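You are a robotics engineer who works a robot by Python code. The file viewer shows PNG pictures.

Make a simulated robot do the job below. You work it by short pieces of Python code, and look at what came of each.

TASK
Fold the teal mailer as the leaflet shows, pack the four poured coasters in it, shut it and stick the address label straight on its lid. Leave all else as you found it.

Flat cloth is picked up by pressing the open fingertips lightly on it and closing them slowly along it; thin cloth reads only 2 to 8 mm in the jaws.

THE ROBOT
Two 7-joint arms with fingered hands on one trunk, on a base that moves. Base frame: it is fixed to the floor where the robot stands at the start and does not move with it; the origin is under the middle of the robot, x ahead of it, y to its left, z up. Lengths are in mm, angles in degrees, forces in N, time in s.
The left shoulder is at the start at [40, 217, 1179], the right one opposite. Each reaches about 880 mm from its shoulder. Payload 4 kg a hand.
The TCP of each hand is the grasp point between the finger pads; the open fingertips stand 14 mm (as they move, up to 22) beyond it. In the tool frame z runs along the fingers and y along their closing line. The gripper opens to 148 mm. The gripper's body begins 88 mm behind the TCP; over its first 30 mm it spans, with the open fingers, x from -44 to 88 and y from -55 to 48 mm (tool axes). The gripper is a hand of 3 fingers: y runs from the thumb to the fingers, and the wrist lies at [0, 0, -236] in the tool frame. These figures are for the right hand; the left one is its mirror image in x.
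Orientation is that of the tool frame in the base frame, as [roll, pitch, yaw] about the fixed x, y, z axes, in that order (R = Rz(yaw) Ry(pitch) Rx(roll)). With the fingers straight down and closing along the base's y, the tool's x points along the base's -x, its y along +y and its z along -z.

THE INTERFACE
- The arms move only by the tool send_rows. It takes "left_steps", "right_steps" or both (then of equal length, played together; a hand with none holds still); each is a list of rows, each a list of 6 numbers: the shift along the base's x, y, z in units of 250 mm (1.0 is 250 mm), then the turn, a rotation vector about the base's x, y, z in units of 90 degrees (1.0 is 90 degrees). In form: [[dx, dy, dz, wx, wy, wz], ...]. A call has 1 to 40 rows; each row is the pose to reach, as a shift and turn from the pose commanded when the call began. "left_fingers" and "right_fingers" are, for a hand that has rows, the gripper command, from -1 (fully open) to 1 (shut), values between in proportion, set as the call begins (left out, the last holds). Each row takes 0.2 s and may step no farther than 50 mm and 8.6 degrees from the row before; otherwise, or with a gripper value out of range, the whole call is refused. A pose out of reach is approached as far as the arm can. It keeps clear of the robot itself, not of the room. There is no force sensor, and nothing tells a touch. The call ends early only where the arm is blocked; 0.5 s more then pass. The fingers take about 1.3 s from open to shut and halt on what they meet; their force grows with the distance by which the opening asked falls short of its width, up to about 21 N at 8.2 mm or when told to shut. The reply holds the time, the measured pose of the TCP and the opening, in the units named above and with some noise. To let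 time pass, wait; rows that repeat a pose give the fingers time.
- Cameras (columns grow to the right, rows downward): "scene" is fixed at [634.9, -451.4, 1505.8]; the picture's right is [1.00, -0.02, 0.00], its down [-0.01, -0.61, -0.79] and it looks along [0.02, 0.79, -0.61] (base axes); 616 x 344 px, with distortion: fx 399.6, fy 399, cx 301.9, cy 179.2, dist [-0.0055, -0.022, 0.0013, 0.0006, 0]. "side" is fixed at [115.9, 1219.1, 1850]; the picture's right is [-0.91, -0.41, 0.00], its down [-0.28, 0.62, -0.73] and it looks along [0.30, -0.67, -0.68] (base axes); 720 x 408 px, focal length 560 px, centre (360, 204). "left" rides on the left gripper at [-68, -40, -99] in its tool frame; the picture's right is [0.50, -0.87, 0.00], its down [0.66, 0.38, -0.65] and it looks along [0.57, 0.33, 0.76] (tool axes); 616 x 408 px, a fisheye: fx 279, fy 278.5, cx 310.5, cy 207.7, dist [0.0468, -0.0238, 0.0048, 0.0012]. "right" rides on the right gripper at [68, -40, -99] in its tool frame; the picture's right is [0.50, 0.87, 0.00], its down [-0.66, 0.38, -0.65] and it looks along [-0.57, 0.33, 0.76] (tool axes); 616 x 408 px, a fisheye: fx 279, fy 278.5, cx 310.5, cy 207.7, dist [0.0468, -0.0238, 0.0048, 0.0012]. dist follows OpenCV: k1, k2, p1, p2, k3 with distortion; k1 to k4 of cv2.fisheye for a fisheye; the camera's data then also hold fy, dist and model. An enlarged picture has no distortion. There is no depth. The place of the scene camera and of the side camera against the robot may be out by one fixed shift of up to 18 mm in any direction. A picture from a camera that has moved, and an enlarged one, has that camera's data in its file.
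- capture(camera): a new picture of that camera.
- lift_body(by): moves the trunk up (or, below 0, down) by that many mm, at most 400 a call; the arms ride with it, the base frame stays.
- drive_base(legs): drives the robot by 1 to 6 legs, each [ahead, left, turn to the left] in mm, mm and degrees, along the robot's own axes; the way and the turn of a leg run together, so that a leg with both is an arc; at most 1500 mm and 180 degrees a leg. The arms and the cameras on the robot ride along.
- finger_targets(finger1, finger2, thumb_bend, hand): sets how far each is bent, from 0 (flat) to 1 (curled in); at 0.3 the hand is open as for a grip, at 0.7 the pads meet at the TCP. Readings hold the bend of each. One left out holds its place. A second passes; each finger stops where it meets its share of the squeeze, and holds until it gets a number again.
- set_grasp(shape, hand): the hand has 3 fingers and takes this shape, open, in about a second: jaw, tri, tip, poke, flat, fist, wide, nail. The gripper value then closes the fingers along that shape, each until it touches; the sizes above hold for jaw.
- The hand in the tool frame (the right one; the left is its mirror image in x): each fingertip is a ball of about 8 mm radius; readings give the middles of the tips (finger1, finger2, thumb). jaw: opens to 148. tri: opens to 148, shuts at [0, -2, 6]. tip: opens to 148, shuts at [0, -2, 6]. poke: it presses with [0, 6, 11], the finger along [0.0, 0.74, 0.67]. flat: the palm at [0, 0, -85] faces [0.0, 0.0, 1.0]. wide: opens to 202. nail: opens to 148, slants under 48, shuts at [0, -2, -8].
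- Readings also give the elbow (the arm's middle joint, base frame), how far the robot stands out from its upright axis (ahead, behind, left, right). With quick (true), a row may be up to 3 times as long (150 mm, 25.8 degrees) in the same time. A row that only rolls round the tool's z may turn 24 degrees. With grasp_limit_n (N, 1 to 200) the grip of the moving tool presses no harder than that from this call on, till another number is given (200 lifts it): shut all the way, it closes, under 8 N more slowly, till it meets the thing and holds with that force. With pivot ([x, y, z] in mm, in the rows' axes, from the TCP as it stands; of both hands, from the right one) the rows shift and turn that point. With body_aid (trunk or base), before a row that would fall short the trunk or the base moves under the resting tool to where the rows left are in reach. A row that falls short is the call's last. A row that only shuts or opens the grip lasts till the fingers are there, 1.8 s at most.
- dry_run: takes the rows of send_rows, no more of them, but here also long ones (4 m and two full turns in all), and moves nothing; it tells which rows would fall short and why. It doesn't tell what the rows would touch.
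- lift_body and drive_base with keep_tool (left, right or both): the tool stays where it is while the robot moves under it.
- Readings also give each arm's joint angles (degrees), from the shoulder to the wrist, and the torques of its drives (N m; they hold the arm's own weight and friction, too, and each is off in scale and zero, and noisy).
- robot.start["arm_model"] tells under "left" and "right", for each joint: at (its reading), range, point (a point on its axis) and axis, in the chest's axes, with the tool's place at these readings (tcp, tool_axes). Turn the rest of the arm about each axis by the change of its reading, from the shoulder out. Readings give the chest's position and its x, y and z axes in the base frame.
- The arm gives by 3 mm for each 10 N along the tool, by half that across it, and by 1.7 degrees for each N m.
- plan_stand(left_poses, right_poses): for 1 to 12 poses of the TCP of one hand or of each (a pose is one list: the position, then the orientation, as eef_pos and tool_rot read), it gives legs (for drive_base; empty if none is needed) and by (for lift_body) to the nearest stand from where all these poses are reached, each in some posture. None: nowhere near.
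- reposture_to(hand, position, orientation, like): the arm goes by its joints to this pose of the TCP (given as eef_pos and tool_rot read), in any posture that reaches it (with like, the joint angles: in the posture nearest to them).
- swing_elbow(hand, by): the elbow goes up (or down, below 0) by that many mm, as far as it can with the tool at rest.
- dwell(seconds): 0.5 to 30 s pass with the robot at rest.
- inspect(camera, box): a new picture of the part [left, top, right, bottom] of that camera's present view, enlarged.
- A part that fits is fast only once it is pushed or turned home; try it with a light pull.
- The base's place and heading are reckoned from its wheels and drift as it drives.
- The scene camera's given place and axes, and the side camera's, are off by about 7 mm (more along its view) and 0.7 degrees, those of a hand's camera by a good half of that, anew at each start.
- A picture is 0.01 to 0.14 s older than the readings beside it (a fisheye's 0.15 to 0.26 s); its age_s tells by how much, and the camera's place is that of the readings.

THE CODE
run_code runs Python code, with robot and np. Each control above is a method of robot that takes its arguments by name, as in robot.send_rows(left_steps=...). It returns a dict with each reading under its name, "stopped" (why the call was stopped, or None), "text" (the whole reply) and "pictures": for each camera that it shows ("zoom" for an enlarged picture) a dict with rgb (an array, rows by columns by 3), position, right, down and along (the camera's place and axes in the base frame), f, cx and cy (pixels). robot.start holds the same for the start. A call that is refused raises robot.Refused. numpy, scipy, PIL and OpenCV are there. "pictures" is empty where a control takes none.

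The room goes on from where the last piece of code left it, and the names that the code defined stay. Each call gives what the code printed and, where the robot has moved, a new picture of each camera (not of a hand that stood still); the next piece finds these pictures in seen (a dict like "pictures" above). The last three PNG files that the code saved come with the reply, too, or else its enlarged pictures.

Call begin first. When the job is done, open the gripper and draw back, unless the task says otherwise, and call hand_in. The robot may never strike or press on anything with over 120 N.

Request:
begin()

```text
The code runs in /workdir/runs/start0.
time_s: 0.0
left_eef_pos: [164.5, 588.4, 1092.2]
left_tool_rot: [180.0, -0.2, 180.0]
left_finger_gap: 147.6
left_shape: jaw
left_bend: [0.3, 0.3, 0.3]
left_fingertips: [[-71.4, 41.0, 5.8], [70.8, 41.3, 6.0], [-0.3, -81.5, 6.4]]
left_joint angles: [102.7, 24.6, 66.2, 111.9, 26.4, 128.2, 83.4]
left_joint torques: [11.06, -2.75, -6.96, -0.41, -0.04, 0.05, 0.06]
left_elbow: [350.9, 394.3, 1262.1]
right_eef_pos: [381.1, 36.9, 1090.9]
right_tool_rot: [-179.9, -0.1, 179.9]
right_finger_gap: 147.9
right_shape: jaw
right_bend: [0.3, 0.3, 0.3]
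right_fingertips: [[70.5, 41.1, 5.0], [-70.5, 40.4, 6.8], [0.2, -82.2, 5.8]]
right_joint angles: [99.6, 6.8, -72.6, 104.7, -124.9, 133.1, 142.2]
right_joint torques: [17.49, 0.08, 4.54, -2.41, -0.03, -0.1, -0.01]
right_elbow: [399.6, -230.1, 1248.2]
trunk travel left (down, up): [-350.0, 156.0]
robot x, y, heading: [-0.9, -4.2, 0.2]
stands out: [474.0, 276.0, 644.0, 294.0]
chest position: [4.1, 2.2, 1178.9]
chest axes: [[1.0, 0.0, -0.0041], [0.0, 1.0, -0.0019], [0.0041, 0.0019, 1.0]]
at 0 s; pictures: scene, right, left, side
```

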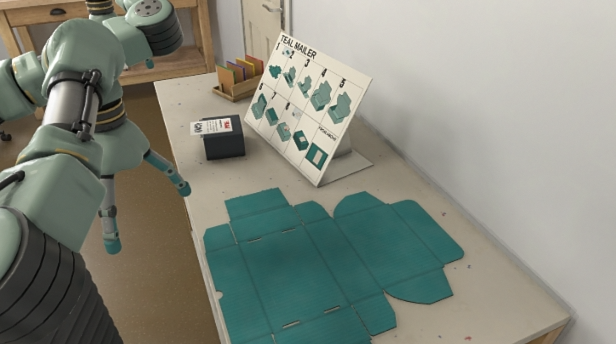

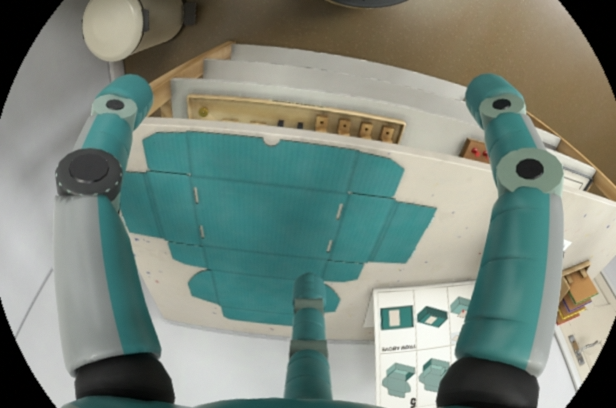

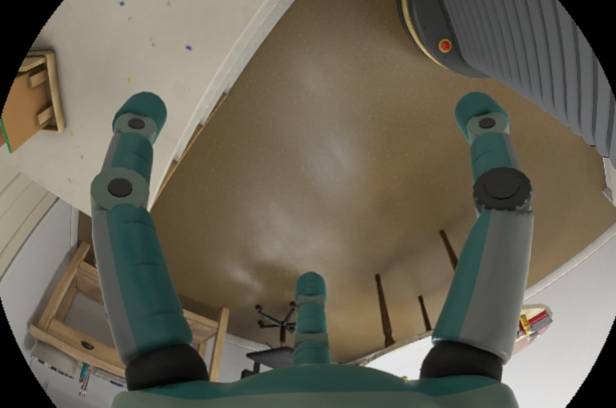

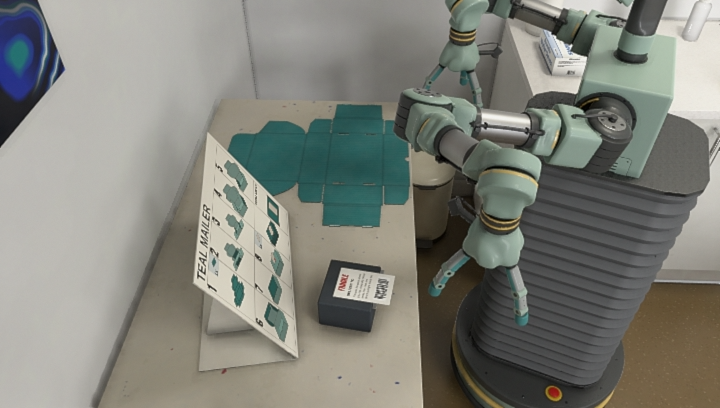

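```python
from PIL import Image
import cv2, json
print(robot.start.keys())
print(robot.start['text'] if 'text' in robot.start else '')
print(json.dumps(robot.start['arm_model'])[:3000])
def sv(p,name):
    Image.fromarray(p['rgb']).save(name)
r=robot.inspect(camera='scene',box=[235,25,385,195]); sv(r['pictures']['zoom'],'a.png'); print(r['pictures']['zoom']['rgb'].shape)
r=robot.inspect(camera='scene',box=[180,40,290,170]); sv(r['pictures']['zoom'],'b.png')
r=robot.inspect(camera='scene',box=[190,170,480,344]); sv(r['pictures']['zoom'],'c.png')
```

```text
dict_keys(['stopped', 'text', 'time_s', 'left_eef_pos', 'left_tool_rot', 'left_finger_gap', 'left_shape', 'left_bend', 'left_fingertips', 'left_joint angles', 'left_joint torques', 'left_elbow', 'right_eef_pos', 'right_tool_rot', 'right_finger_gap', 'right_shape', 'right_bend', 'right_fingertips', 'right_joint angles', 'right_joint torques', 'right_elbow', 'trunk travel left (down, up)', 'robot x, y, heading', 'stands out', 'chest position', 'chest axes', 'pictures', 'arm_model'])
time_s: 0.0
left_eef_pos: [164.5, 588.4, 1092.2]
left_tool_rot: [180.0, -0.2, 180.0]
left_finger_gap: 147.6
left_shape: jaw
left_bend: [0.3, 0.3, 0.3]
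left_fingertips: [[-71.4, 41.0, 5.8], [70.8, 41.3, 6.0], [-0.3, -81.5, 6.4]]
left_joint angles: [102.7, 24.6, 66.2, 111.9, 26.4, 128.2, 83.4]
left_joint torques: [11.06, -2.75, -6.96, -0.41, -0.04, 0.05, 0.06]
left_elbow: [350.9, 394.3, 1262.1]
right_eef_pos: [381.1, 36.9, 1090.9]
right_tool_rot: [-179.9, -0.1, 179.9]
right_finger_gap: 147.9
right_shape: jaw
right_bend: [0.3, 0.3, 0.3]
right_fingertips: [[70.5, 41.1, 5.0], [-70.5, 40.4, 6.8], [0.2, -82.2, 5.8]]
right_joint angles: [99.6, 6.8, -72.6, 104.7, -124.9, 133.1, 142.2]
right_joint torques: [17.49, 0.08, 4.54, -2.41, -0.03, -0.1, -0.01]
right_elbow: [399.6, -230.1, 1248.2]
trunk travel left (down, up): [-350.0, 156.0]
robot x, y, heading: [-0.9, -4.2, 0.2]
stands out: [474.0, 276.0, 644.0, 294.0]
chest position: [4.1, 2.2, 1178.9]
chest axes: [[1.0, 0.0, -0.0041], [0.0, 1.0, -0.0019], [0.0041, 0.0019, 1.0]]
{"left": {"at": [102.73, 24.58, 66.21, 111.87, 26.37, 128.21, 83.37], "range": [[-66.0, 170.0], [-23.0, 147.0], [-147.0, 147.0], [2.0, 144.0], [-164.0, 164.0], [-164.0, 164.0], [-172.0, 172.0]], "point": [[35.2, 144.2, 1.2], [35.2, 214.3, 1.4], [132.3, 259.9, 23.8], [345.0, 391.1, 85.5], [297.2, 466.8, 113.4], [153.9, 583.4, 153.2], [154.3, 583.6, 98.2]], "axis": [[0.0, -1.0, -0.0019], [-0.2243, -0.0018, 0.9745], [-0.8862, -0.4155, -0.2048], [-0.0418, -0.3686, 0.9287], [0.7583, -0.6169, -0.2107], [0.0966, -0.862, 0.4976], [-0.0068, -0.0037, 1.0]], "slides": [false, false, false, false, false, false, false], "tcp": [155.5, 584.2, -82.5], "tool_axes": [[-1.0, 0.0, -0.0068], [0.0, 1.0, 0.0037], [0.0068, 0.0037, -1.0]]}, "right": {"at": [99.55, 6.8, -72.57, 104.66, -124.93, 133.11, 142.18], "range": [[-66.0, 170.0], [-23.0, 147.0], [-147.0, 147.0], [2.0, 144.0], [-164.0, 164.0], [-164.0, 164.0], [-172.0, 172.0]],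 "point": [[35.2, -148.6, 0.7], [35.2, -218.8, 0.6], [142.4, -231.8, 19.0], [394.4, -233.7, 71.6], [406.5, -145.9, 102.3], [370.8, 32.8, 152.0], [371.2, 33.0, 97.0]], "axis": [[0.0, -1.0, -0.0019], [0.17, 0.0019, -0.9854], [0.9785, -0.1187, 0.1686], [-0.1971, -0.2991, 0.9336], [-0.1893, 0.946, 0.2631], [-0.6798, 0.5329, -0.5039], [0.0073, 0.0024, -1.0]], "slides": [false, false, false, false, false, false, false], "tcp": [372.5, 33.4, -83.7], "tool_axes": [[-1.0, 0.001, -0.0073], [0.001, 1.0, 0.0024], [0.0073, 0.0024, -1.0]]}}
(346, 616, 3)
at 0 s; pictures: a.png, b.png, c.png
```

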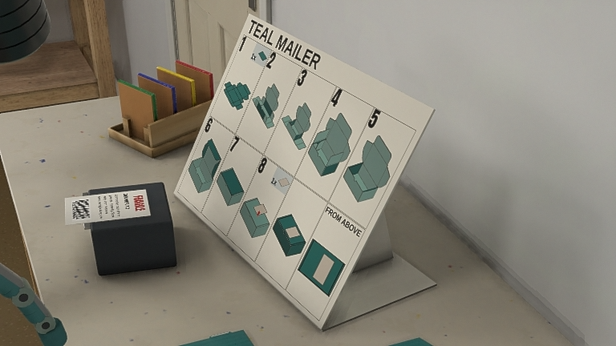

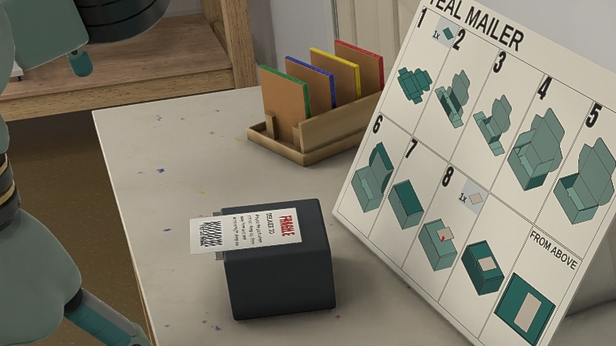

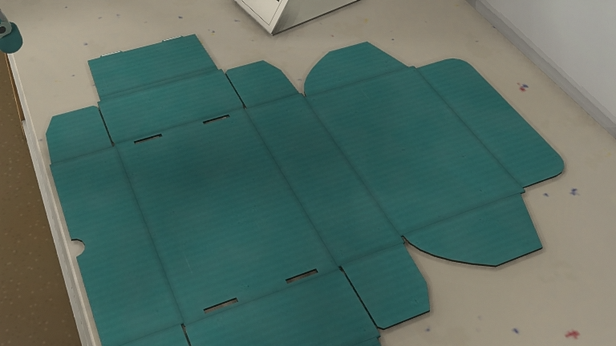

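```python
from scipy.spatial.transform import Rotation as Rot
np.set_printoptions(precision=1,suppress=True,linewidth=150)
for k,v in robot.start['pictures'].items():
    print(k,{a:(b if a!='rgb' else b.shape) for a,b in v.items()})
def ray(p,uv):
    u,v=uv
    fx=p['f']; fy=p.get('fy',fx)
    K=np.array([[fx,0,p['cx']],[0,fy,p['cy']],[0,0,1.]])
    pt=np.array([[[u,v]]],float)
    if 'dist' in p and p['dist'] is not None and len(p['dist']):
        if len(p['dist'])==4:
            x=(u-p['cx'])/fx; y=(v-p['cy'])/fy
            td=np.hypot(x,y); t=td; k=p['dist']
            for i in range(20):
                t=td/(1+k[0]*t**2+k[1]*t**4+k[2]*t**6+k[3]*t**8)
            s=np.sin(t)/max(td,1e-9)
            d=np.array([x*s,y*s,np.cos(t)])
        else:
            xy=cv2.undistortPoints(pt,K,np.array(p['dist'],float))[0,0]
            d=np.array([xy[0],xy[1],1])
    else:
        d=np.array([(u-p['cx'])/fx,(v-p['cy'])/fy,1])
    D=d[0]*np.array(p['right'])+d[1]*np.array(p['down'])+d[2]*np.array(p['along'])
    return np.array(p['position'],float),D/np.linalg.norm(D)
def proj(p,X):
    X=np.atleast_2d(np.array(X,float))-np.array(p['position'])
    c=np.stack([X@np.array(p['right']),X@np.array(p['down']),X@np.array(p['along'])],1)
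    fx=p['f']; fy=p.get('fy',fx)
    k=p.get('dist')
    if k is not None and len(k)==4:
        r=np.hypot(c[:,0],c[:,1]); t=np.arctan2(r,c[:,2])
        td=t*(1+k[0]*t**2+k[1]*t**4+k[2]*t**6+k[3]*t**8)
        x=c[:,0]/np.maximum(r,1e-9)*td; y=c[:,1]/np.maximum(r,1e-9)*td
    else:
        x=c[:,0]/c[:,2]; y=c[:,1]/c[:,2]
        if k is not None and len(k)==5:
            r2=x*x+y*y; rad=1+k[0]*r2+k[1]*r2**2+k[4]*r2**3
            x,y=x*rad+2*k[2]*x*y+k[3]*(r2+2*x*x), y*rad+k[2]*(r2+2*y*y)+2*k[3]*x*y
    return np.stack([x*fx+p['cx'],y*fy+p['cy']],1)
def onz(p,uv,z):
    o,d=ray(p,uv); return o+d*(z-o[2])/d[2]
def onplane(p,uv,p0,n):
    o,d=ray(p,uv); return o+d*np.dot(np.array(p0)-o,n)/np.dot(d,n)
def tri(*obs):
    A=np.zeros((3,3)); b=np.zeros(3); rs=[]
    for p,uv in obs:
        o,d=ray(p,uv); M=np.eye(3)-np.outer(d,d); A+=M; b+=M@o; rs.append((o,M))
    X=np.linalg.solve(A,b)
    return X,[round(float(np.linalg.norm(M@(X-o))),1) for o,M in rs]
def zoom(cam,box,name=None):
    r=robot.inspect(camera=cam,box=box); p=r['pictures']['zoom']
    if name: sv(p,name)
    return p
z1=zoom('scene',[245,30,345,120],'a.png')
z2=zoom('side',[215,90,425,240],'b.png')
z3=zoom('side',[180,120,400,380],'c.png')
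print({a:(b if a!='rgb' else b.shape) for a,b in z2.items()})
```

```text
scene {'position': array([ 634.9, -451.4, 1505.8]), 'right': array([ 1., -0.,  0.]), 'down': array([-0. , -0.6, -0.8]), 'along': array([ 0. ,  0.8, -0.6]), 'f': 399.6, 'cx': 301.9, 'cy': 179.2, 'fy': 399.0, 'dist': array([-0., -0.,  0.,  0.,  0.]), 'model': 'radial', 'age_s': 0.042, 'rgb': (344, 616, 3)}
right {'position': array([ 312.3,   -2.7, 1188.4]), 'right': array([-0.5,  0.9, -0. ]), 'down': array([0.7, 0.4, 0.7]), 'along': array([ 0.6,  0.3, -0.8]), 'f': 279.0, 'cx': 310.5, 'cy': 207.7, 'fy': 278.5, 'dist': array([ 0., -0.,  0.,  0.]), 'model': 'fisheye', 'age_s': 0.208, 'rgb': (408, 616, 3)}
left {'position': array([ 234.2,  549.2, 1191.1]), 'right': array([-0.5, -0.9,  0. ]), 'down': array([-0.7,  0.4,  0.7]), 'along': array([-0.6,  0.3, -0.8]), 'f': 279.0, 'cx': 310.5, 'cy': 207.7, 'fy': 278.5, 'dist': array([ 0., -0.,  0.,  0.]), 'model': 'fisheye', 'age_s': 0.175, 'rgb': (408, 616, 3)}
side {'position': array([ 115.9, 1219.1, 1850. ]), 'right': array([-0.9, -0.4,  0. ]), 'down': array([-0.3,  0.6, -0.7]), 'along': array([ 0.3, -0.7, -0.7]), 'f': 560.5, 'cx': 360.0, 'cy': 204.0, 'age_s': 0.026, 'rgb': (408, 720, 3)}
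{'position': array([ 115.9, 1219.1, 1850. ]), 'right': array([-0.9, -0.4,  0. ]), 'down': array([-0.3,  0.6, -0.7]), 'along': array([ 0.3, -0.7, -0.7]), 'f': 1524.5, 'cx': 468.8, 'cy': 310.1, 'age_s': 0.026, 'rgb': (408, 720, 3)}
at 0 s; pictures: a.png, b.png, c.png
```

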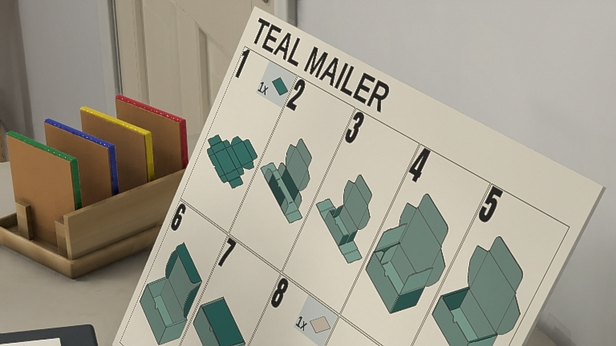

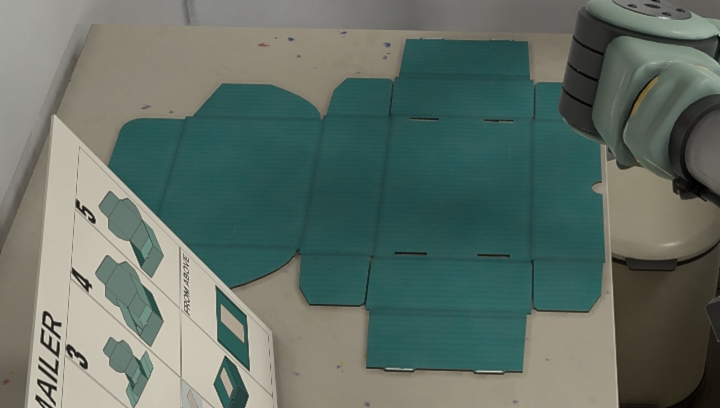

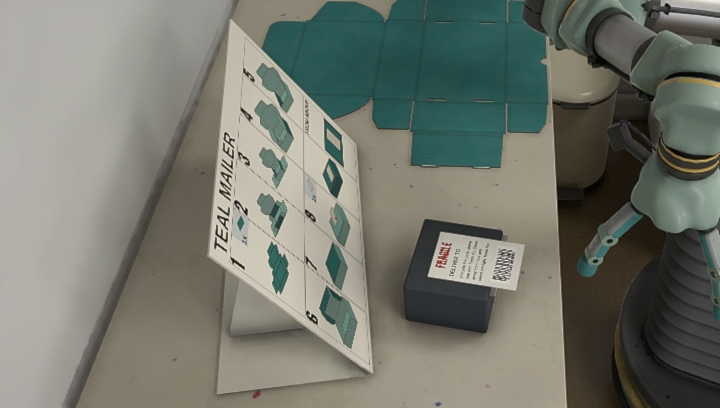

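```python
np.set_printoptions(precision=1,suppress=True,linewidth=150)
zs=zoom('scene',[190,170,480,344],'a.png')
zs2=zoom('scene',[235,25,385,195])
# slots
print('slot L front',tri((zs,(148,138)),(z2,(494,256))))
print('slot L back',tri((zs,(216,118)),(z2,(411,254))))
print('slot R front',tri((zs,(221,304)),(z2,(499,121))))
print('slot R back',tri((zs,(302,275)),(z2,(424,119))))
print('leaflet TL',tri((zs2,(251,13)),(z3,(208,256))))
print('leaflet TR',tri((zs2,(434,110)),(z3,(230,20))))
print('leaflet BR',tri((zs2,(322,329)),(z3,(356,141))))
print('leaflet BL',tri((zs2,(173,193)),(z3,(373,374))))
print('label',tri((zs2,(65,198)),(z3,(517,290))),tri((zs2,(65,224)),(z3,(524,244))),tri((zs2,(146,190)),(z3,(427,278))),tri((zs2,(150,215)),(z3,(440,232))))
```

```text
slot L front (array([548. , 171.3, 863.3]), [6.1, 6.1])
slot L back (array([623.7, 202.2, 862.9]), [6.4, 6.4])
slot R front (array([630.6, -36.7, 863.6]), [7.1, 7.1])
slot R back (array([706.8,  -6.8, 862.7]), [7.4, 7.4])
leaflet TL (array([ 601.1,  795.5, 1123.9]), [3.7, 3.7])
leaflet TR (array([ 822.9,  439.1, 1123.9]), [6.4, 6.4])
leaflet BR (array([695.2, 353.1, 867.4]), [6.8, 6.8])
leaflet BL (array([469.8, 714.4, 863. ]), [4.7, 4.7])
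label (array([335.5, 569.6, 935.6]), [2.9, 2.9]) (array([352.6, 496.1, 937.3]), [4.9, 4.9]) (array([448.1, 597.4, 932.8]), [4.6, 4.6]) (array([464.1, 522.1, 935.5]), [5.6, 5.6])
at 0 s; pictures: a.png
```

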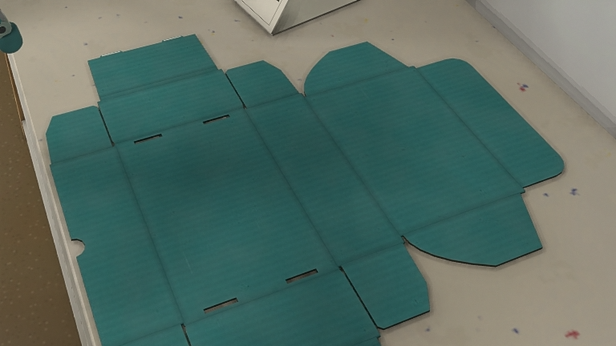

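```python
S={'r':robot.start}
def rpy2R(a): return Rot.from_euler('xyz',a,degrees=True).as_matrix()
def R2rpy(R): return Rot.from_matrix(R).as_euler('xyz',degrees=True)
def Rz(a): return Rot.from_euler('z',a,degrees=True).as_matrix()
def Ry(a): return Rot.from_euler('y',a,degrees=True).as_matrix()
def Rx(a): return Rot.from_euler('x',a,degrees=True).as_matrix()
def Rax(ax,a):
    ax=np.array(ax,float); return Rot.from_rotvec(ax/np.linalg.norm(ax)*np.radians(a)).as_matrix()
def meas(h): 
    r=S['r']; return np.array(r[h+'_eef_pos'],float),rpy2R(r[h+'_tool_rot'])
CMD={h:meas(h) for h in('left','right')}
def upd(r):
    S['r']=r
    if r.get('stopped'): print('STOPPED:',r['stopped'])
    return r
def sync(h=None):
    for k in ([h] if h else ['left','right']): CMD[k]=meas(k)
def interp(p0,R0,wps,step=40,ang=8):
    out=[]
    for p1,R1 in wps:
        p1=np.array(p1,float)
        rv=Rot.from_matrix(R1@R0.T).as_rotvec()
        n=int(max(1,np.ceil(np.linalg.norm(p1-p0)/step),np.ceil(np.degrees(np.linalg.norm(rv))/ang)))
        for i in range(1,n+1):
            t=i/n; out.append((p0+(p1-p0)*t,Rot.from_rotvec(rv*t).as_matrix()@R0))
        p0,R0=p1,R1
    return out
def torows(h,poses):
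    p0,R0=CMD[h]
    return [list(map(float,np.r_[(p-p0)/250,Rot.from_matrix(R@R0.T).as_rotvec()/(np.pi/2)])) for p,R in poses]
def play(left=None,right=None,lf=None,rf=None,**kw):
    P={'left':left,'right':right}; P={k:list(v) for k,v in P.items() if v is not None}
    n=max(len(v) for v in P.values())
    for k in P: P[k]+= [P[k][-1]]*(n-len(P[k]))
    i=0; r=None
    while i<n:
        j=min(n,i+40)
        # keep turn from call start under 170 deg
        for k in P:
            for m in range(i,j):
                if Rot.from_matrix(P[k][m][1]@CMD[k][1].T).magnitude()>np.radians(165): j=min(j,max(m,i+1)); break
        a=dict(kw)
        for k in P: a[k+'_steps']=torows(k,P[k][i:j])
        if i==0:
            if lf is not None: a['left_fingers']=lf
            if rf is not None: a['right_fingers']=rf
        r=upd(robot.send_rows(**a))
        if r.get('stopped'):
            for k in P: sync(k)
            return r
        for k in P: CMD[k]=P[k][j-1]
        i=j
    return r
def mv(h,wps,step=40,ang=8,f=None,**kw):
    if isinstance(wps,tuple): wps=[wps]
    poses=interp(*CMD[h],wps,step,ang)
    return play(**{h:poses,('lf' if h=='left' else 'rf'):f},**kw)
def dry(h,wps):
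    if isinstance(wps,tuple): wps=[wps]
    r=robot.dry_run(**{h+'_steps':torows(h,[(np.array(p,float),R) for p,R in wps])}); return r['text']
def st():
    r=S['r']
    for h in('left','right'):
        p,R=meas(h)
        print(h,p,np.array(r[h+'_tool_rot']),'err',p-CMD[h][0],round(np.degrees(Rot.from_matrix(R@CMD[h][1].T).magnitude()),1),'gap',r[h+'_finger_gap'],'J',r[h+'_joint angles'],'elb',r[h+'_elbow'])
DOWN=rpy2R([180,0,180])
print(dry('left',[((330,450,1150),Rz(-60)@DOWN),((420,450,1150),Rz(-118)@DOWN)]))
r=mv('left',[((330,480,1150),Rz(-60)@DOWN),((440,450,1150),Rz(-118)@DOWN)])
print(r['text']); st()
```

```text
every row is in reach
left fingertips at the last pose, as now bent (base frame): [[422.0, 367.0, 1145.0], [488.0, 492.0, 1145.0], [346.0, 487.0, 1145.0]]
time_s: 4.5
left_eef_pos: [438.9, 449.0, 1150.6]
left_tool_rot: [179.8, 0.5, 62.2]
left_finger_gap: 147.6
left_shape: jaw
left_bend: [0.3, 0.3, 0.3]
left_fingertips: [[-71.4, 41.0, 5.8], [70.8, 41.3, 6.0], [-0.3, -81.5, 6.4]]
left_joint angles: [119.3, -10.2, 91.6, 89.7, 23.2, 115.3, 33.9]
left_joint torques: [16.52, -1.99, -6.64, -1.07, -0.1, 0.0, -0.01]
left_elbow: [358.9, 183.2, 1356.1]
right_eef_pos: [381.3, 36.9, 1090.8]
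right_tool_rot: [-179.9, -0.2, 179.9]
right_finger_gap: 147.9
right_shape: jaw
right_bend: [0.3, 0.3, 0.3]
right_fingertips: [[70.5, 41.1, 5.0], [-70.5, 40.4, 6.8], [0.2, -82.2, 5.8]]
right_joint angles: [99.6, 6.6, -72.7, 104.5, -125.0, 133.1, 142.2]
right_joint torques: [17.58, 0.72, 4.69, -2.26, -0.06, -0.03, 0.06]
right_elbow: [399.7, -231.3, 1248.4]
left joints allow a turn about the tool's z of: [260.0, -180.0]
trunk travel left (down, up): [-350.0, 156.0]
robot x, y, heading: [-0.9, -4.2, 0.2]
stands out: [520.0, 276.0, 508.0, 294.0]
chest position: [5.5, 2.2, 1178.5]
chest axes: [[1.0, 0.0, -0.0046], [0.0, 1.0, -0.0009], [0.0046, 0.0009, 1.0]]
left [ 438.9  449.  1150.6] [179.8   0.5  62.2] err [-1.1 -1.   0.6] 0.6 gap 147.6 J [119.3, -10.2, 91.6, 89.7, 23.2, 115.3, 33.9] elb [358.9, 183.2, 1356.1]
right [ 381.3   36.9 1090.8] [-179.9   -0.2  179.9] err [ 0.2  0.  -0.1] 0.1 gap 147.9 J [99.6, 6.6, -72.7, 104.5, -125.0, 133.1, 142.2] elb [399.7, -231.3, 1248.4]
at 5 s; pictures: scene, left, side
```

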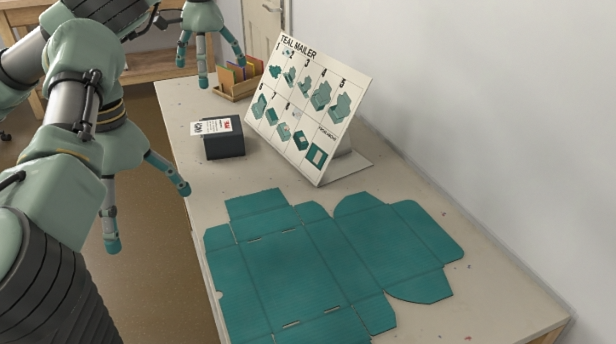

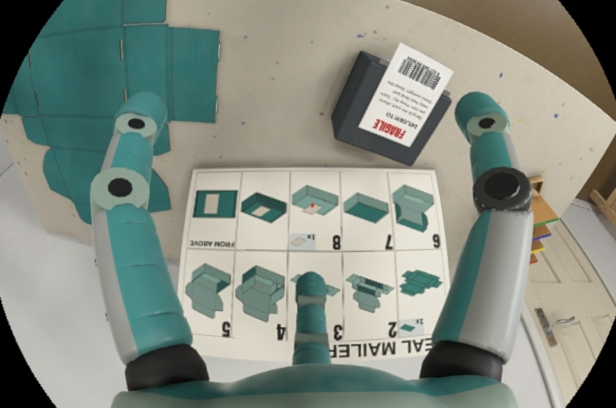

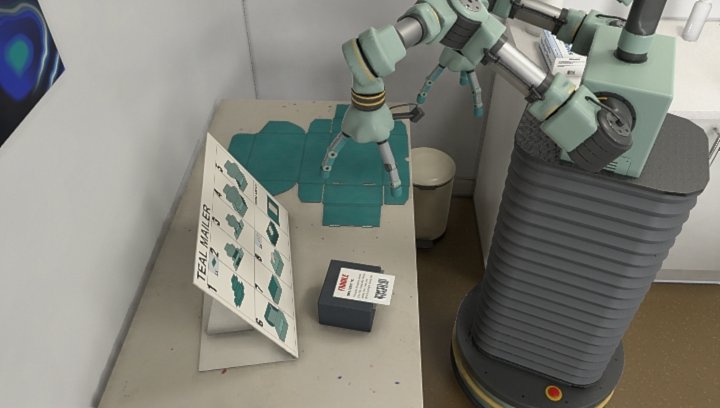

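```python
Rl=Rz(-118)@DOWN
ax=np.array([np.sin(np.radians(32)),-np.cos(np.radians(32)),0])
r=mv('left',[((470,470,1150),Rax(ax,22)@Rl)]); st()
p=robot.capture(camera='left')['pictures']['left']
TL=np.array([601.1,795.5,1123.9]);TR=np.array([822.9,439.1,1123.9]);BL=np.array([469.8,714.4,863.]);BR=np.array([695.2,353.1,865.])
print(proj(p,[TL,TR,BR,BL]))
```

```text
left [ 468.6  468.2 1151.1] [168.5 -18.7  64.1] err [-1.4 -1.8  1.1] 0.3 gap 147.6 J [113.9, -15.8, 83.4, 104.4, 51.3, 102.8, 29.0] elb [365.8, 147.1, 1329.7]
right [ 381.4   36.8 1090.8] [-179.9   -0.2  179.9] err [ 0.3 -0.1 -0.1] 0.1 gap 147.9 J [99.6, 6.6, -72.7, 104.5, -124.9, 133.1, 142.2] elb [399.7, -231.3, 1248.4]
[[445.4 274.1]
 [173.2 272.6]
 [172.1  79.2]
 [445.6  79.4]]
at 6 s; pictures: scene, left, side
```

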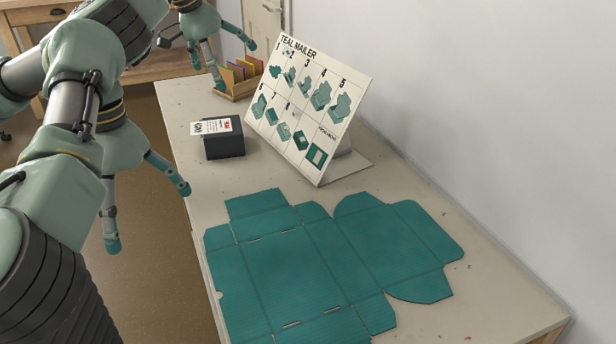

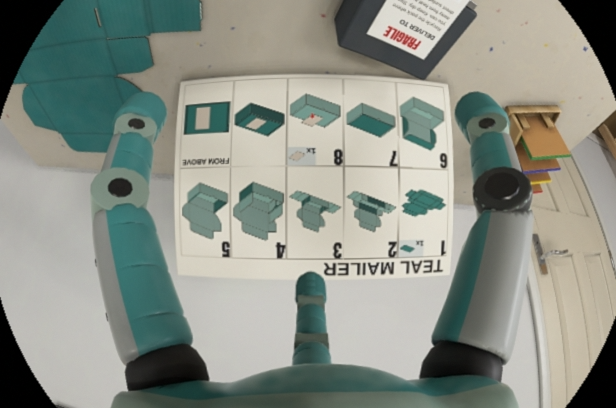

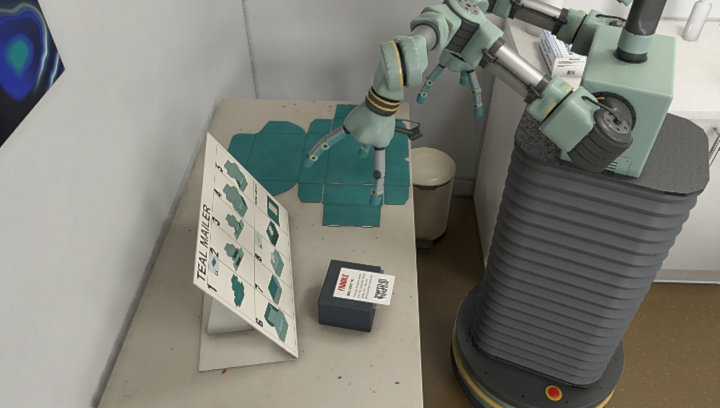

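```python
def zf(box,cam='left'):
    p=zoom(cam,box); return p['rgb'][::-1,::-1]
def big(a,name,s=2):
    im=Image.fromarray(np.ascontiguousarray(a)); im.resize((int(im.width*s),int(im.height*s)),Image.LANCZOS).save(name)
big(zf([335,180,450,260]),'a.png'); big(zf([230,175,350,255]),'b.png'); big(zf([175,170,290,250]),'c.png')
```

```text
at 6 s; pictures: a.png, b.png, c.png
```

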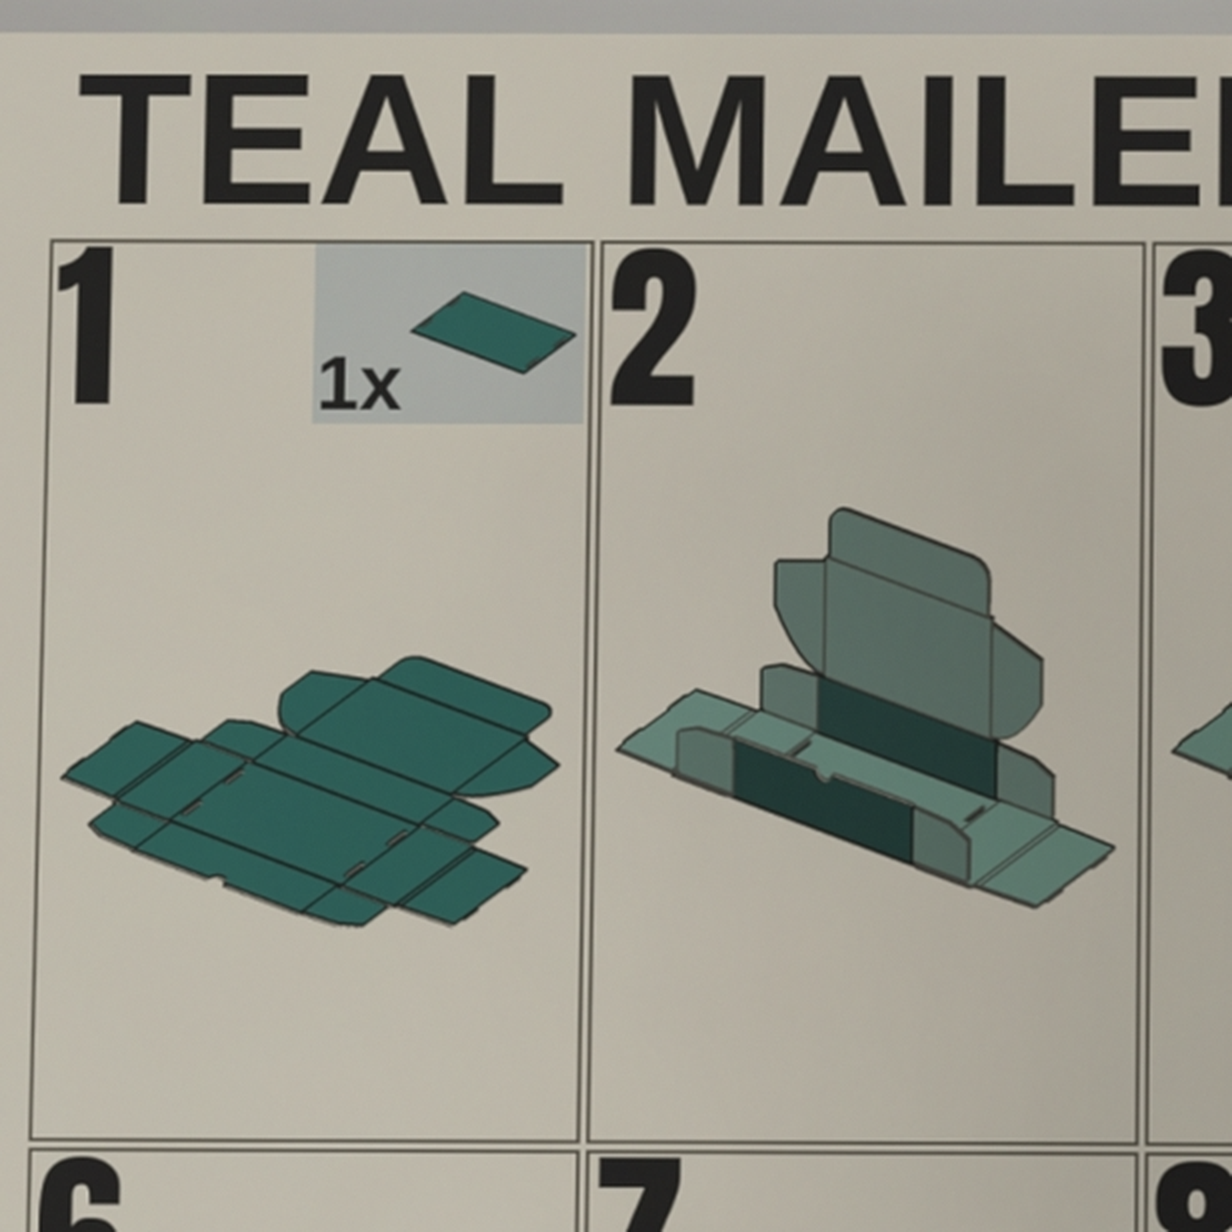

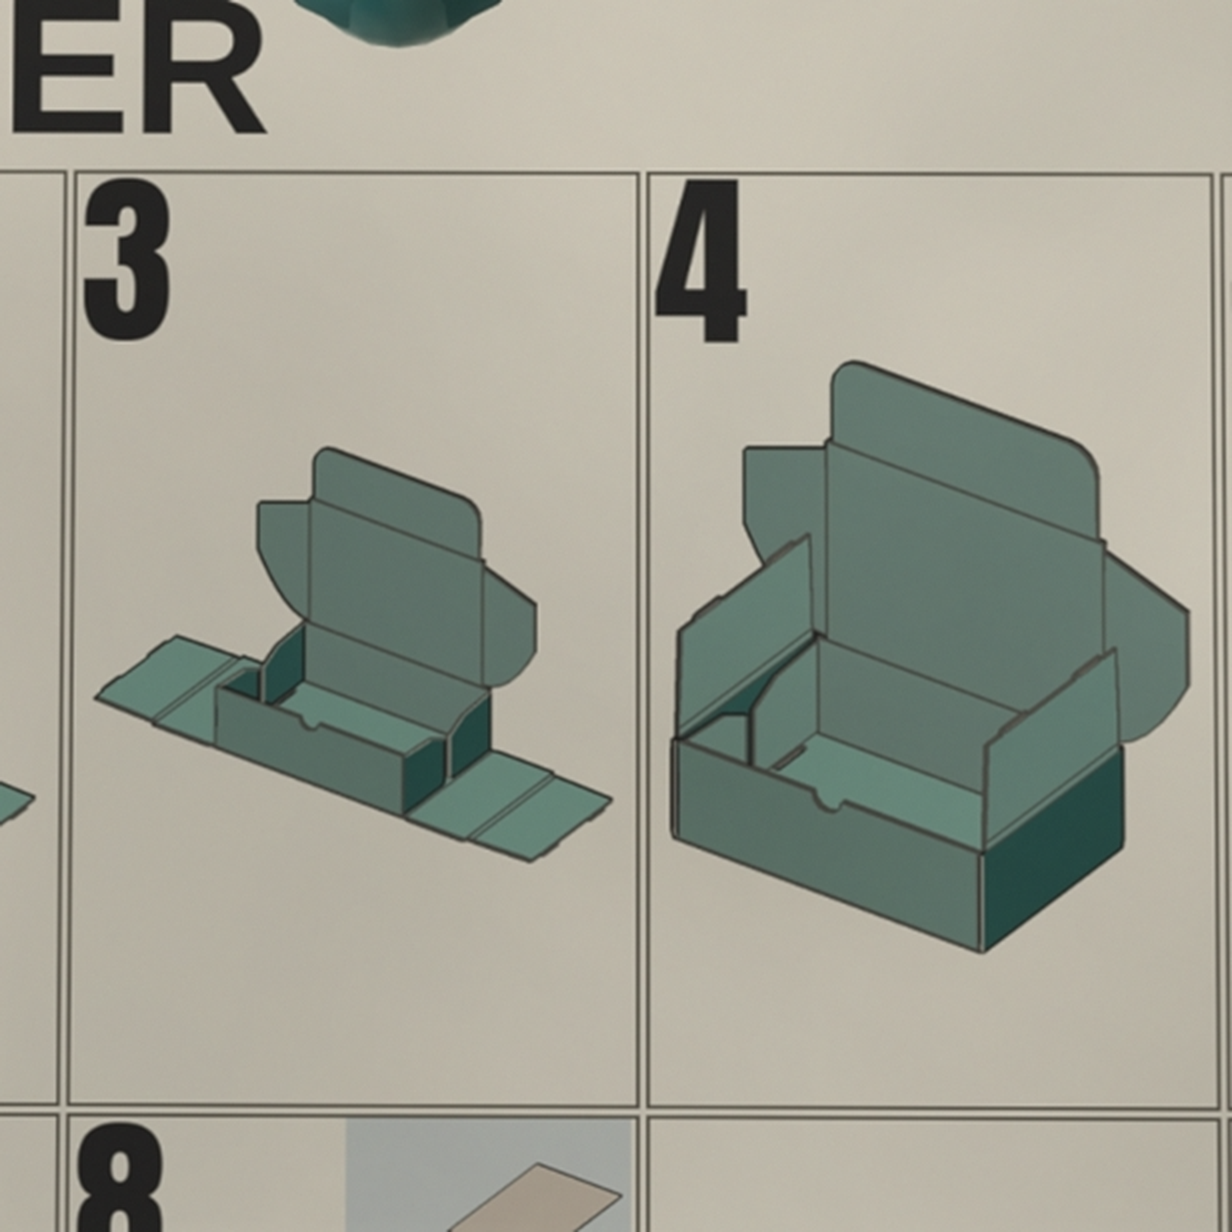

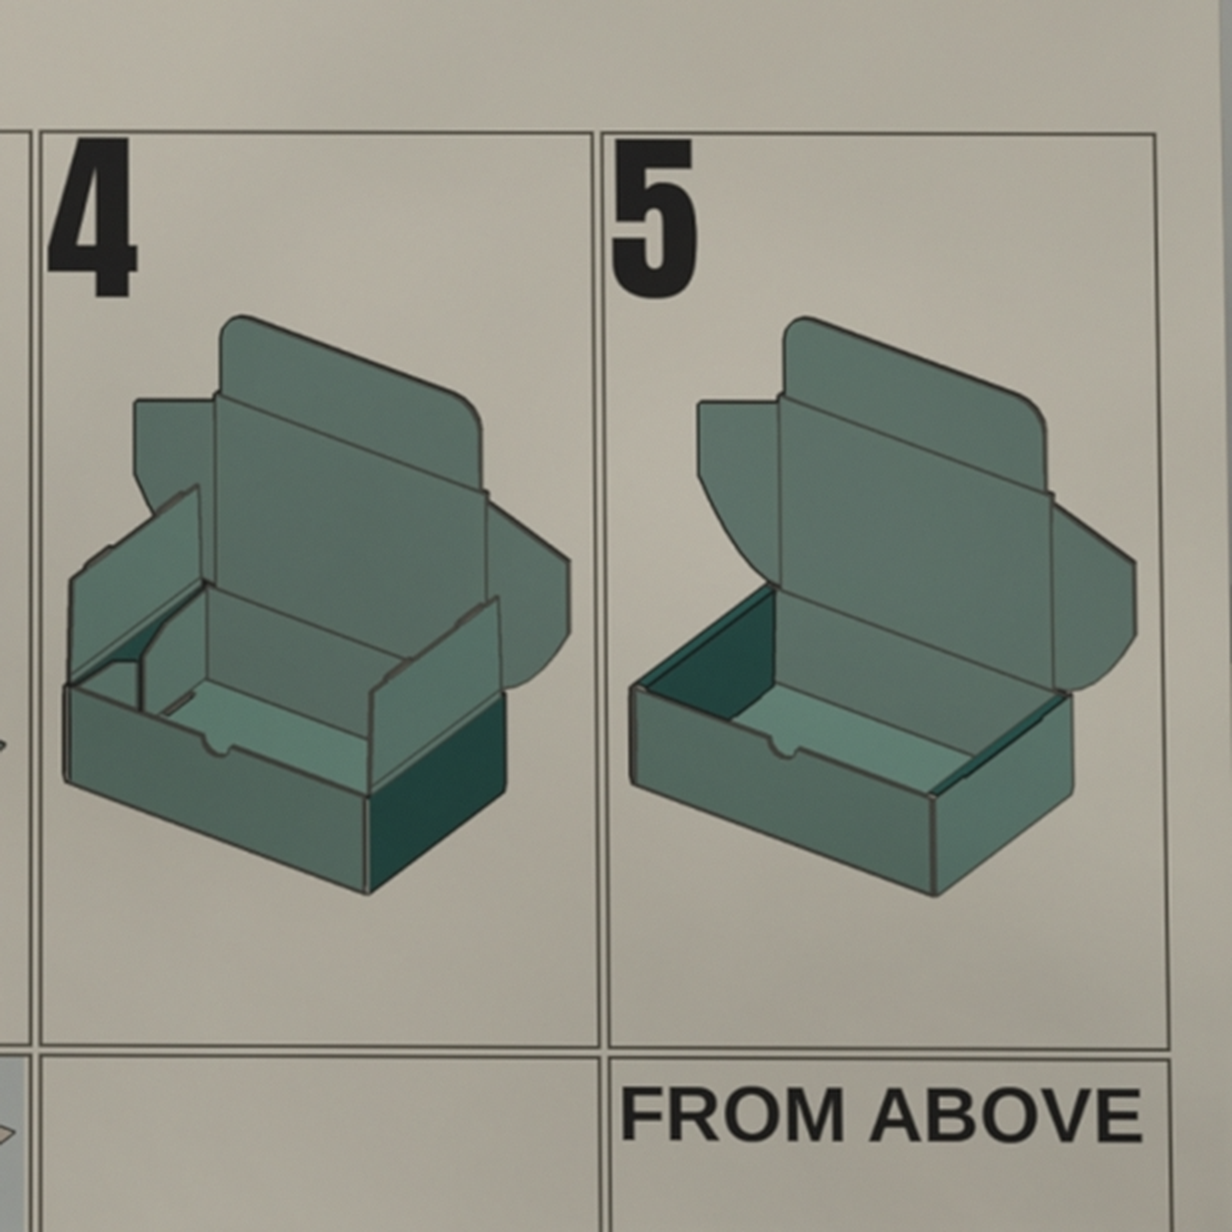

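```python
big(zf([335,88,455,170]),'a.png'); big(zf([230,88,350,170]),'b.png'); big(zf([175,88,290,170]),'c.png')
```

```text
at 6 s; pictures: a.png, b.png, c.png
```

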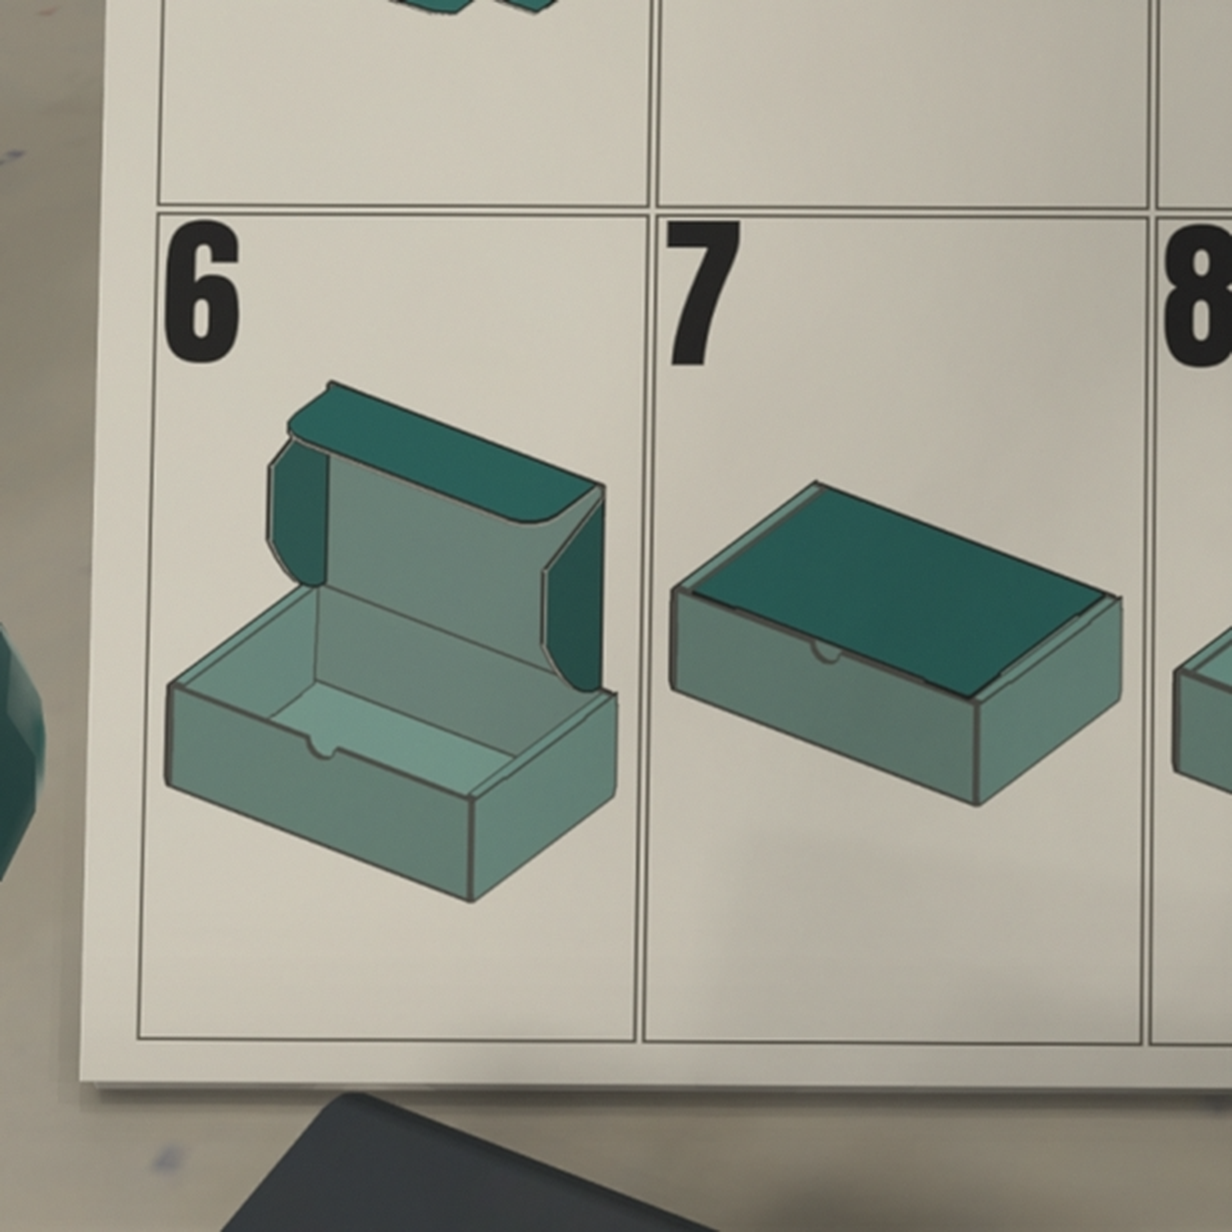

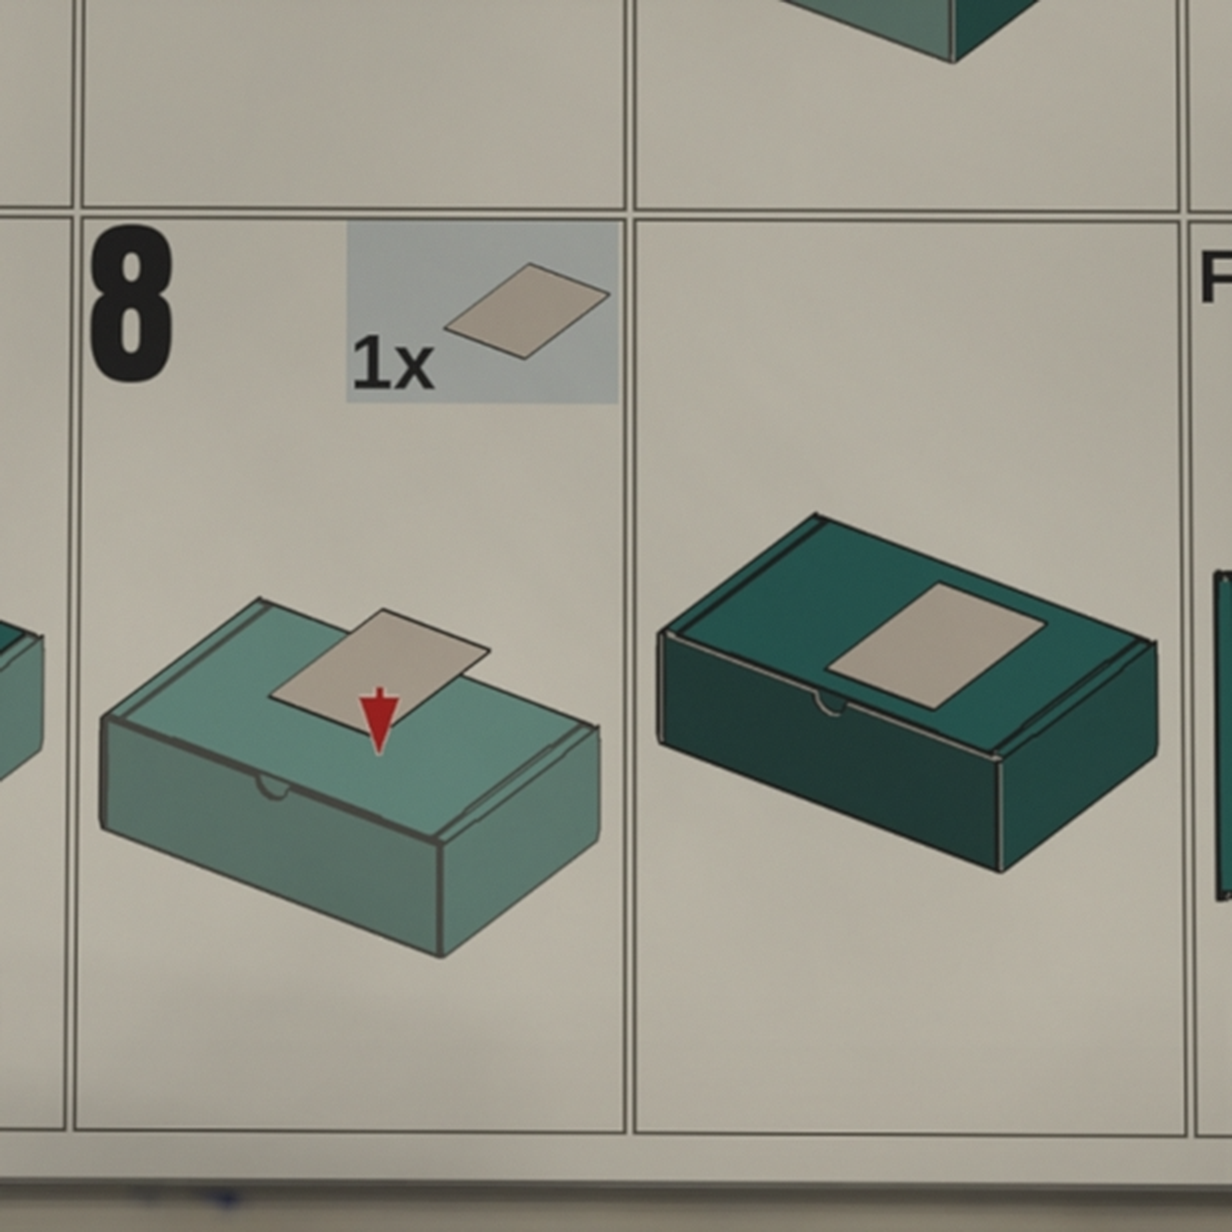

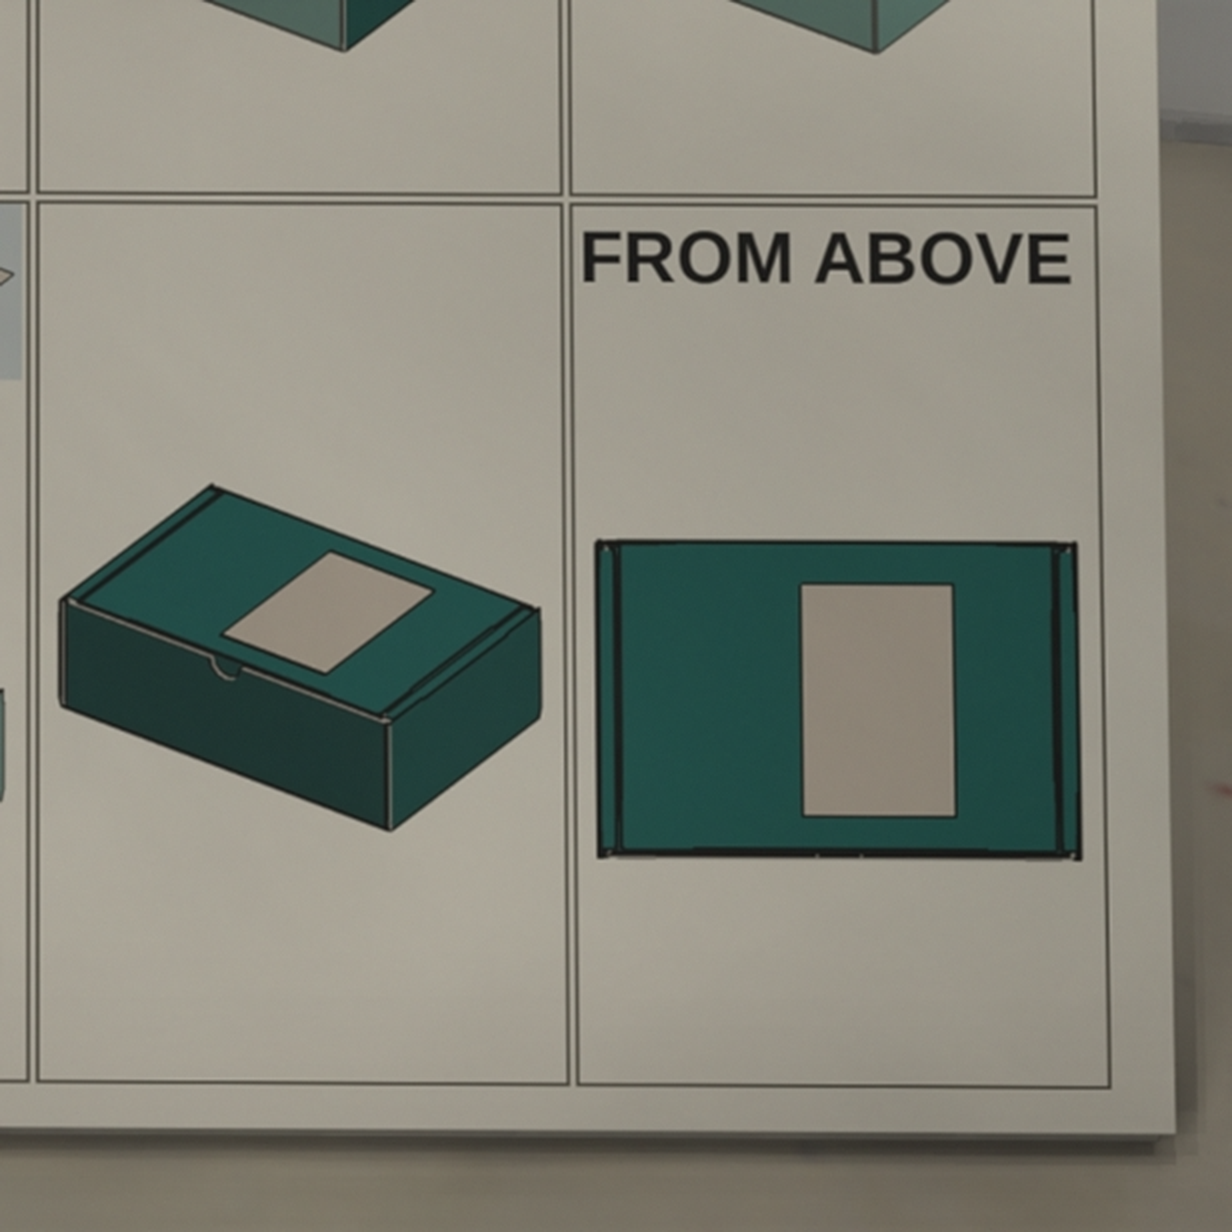

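```python
r=mv('left',[((380,640,1130),Rz(-85)@DOWN)]); st()
pL1=robot.capture(camera='left')['pictures']['left']
```

```text
left [ 379.4  641.8 1129.3] [-179.9    0.4   94.8] err [-0.6  1.8 -0.7] 0.5 gap 147.6 J [114.5, 19.6, 82.7, 66.9, 26.8, 121.0, 53.9] elb [342.5, 367.0, 1321.0]
right [ 381.4   36.9 1090.8] [-179.9   -0.2  179.9] err [ 0.3  0.  -0.1] 0.1 gap 147.9 J [99.6, 6.8, -72.6, 104.6, -124.9, 133.2, 142.1] elb [397.6, -231.9, 1248.2]
at 8 s; pictures: scene, left, side
```

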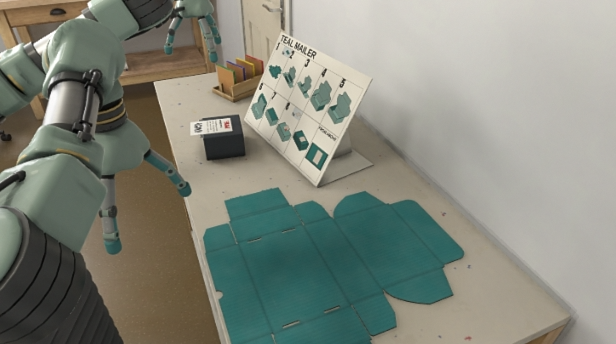

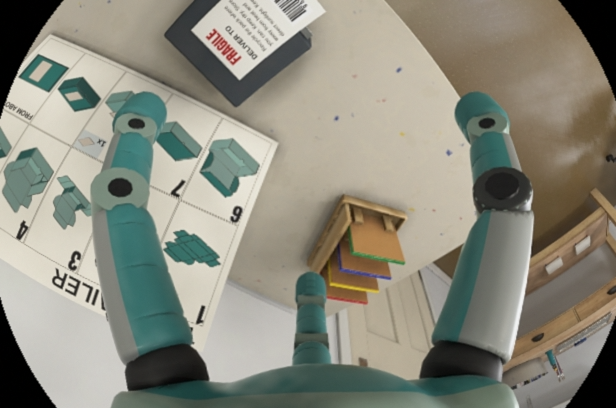

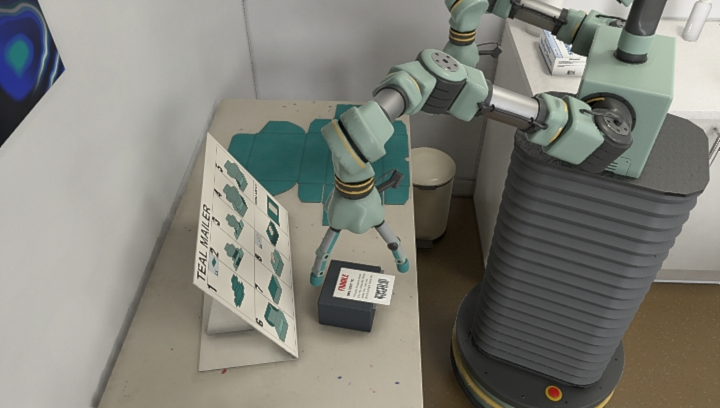

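```python
zc1=zoom('left',[300,185,420,310],'a.png')
zc2=zoom('scene',[200,45,280,110],'b.png')
zr=zoom('right',[150,60,450,200],'c.png')
```

```text
at 8 s; pictures: a.png, b.png, c.png
```

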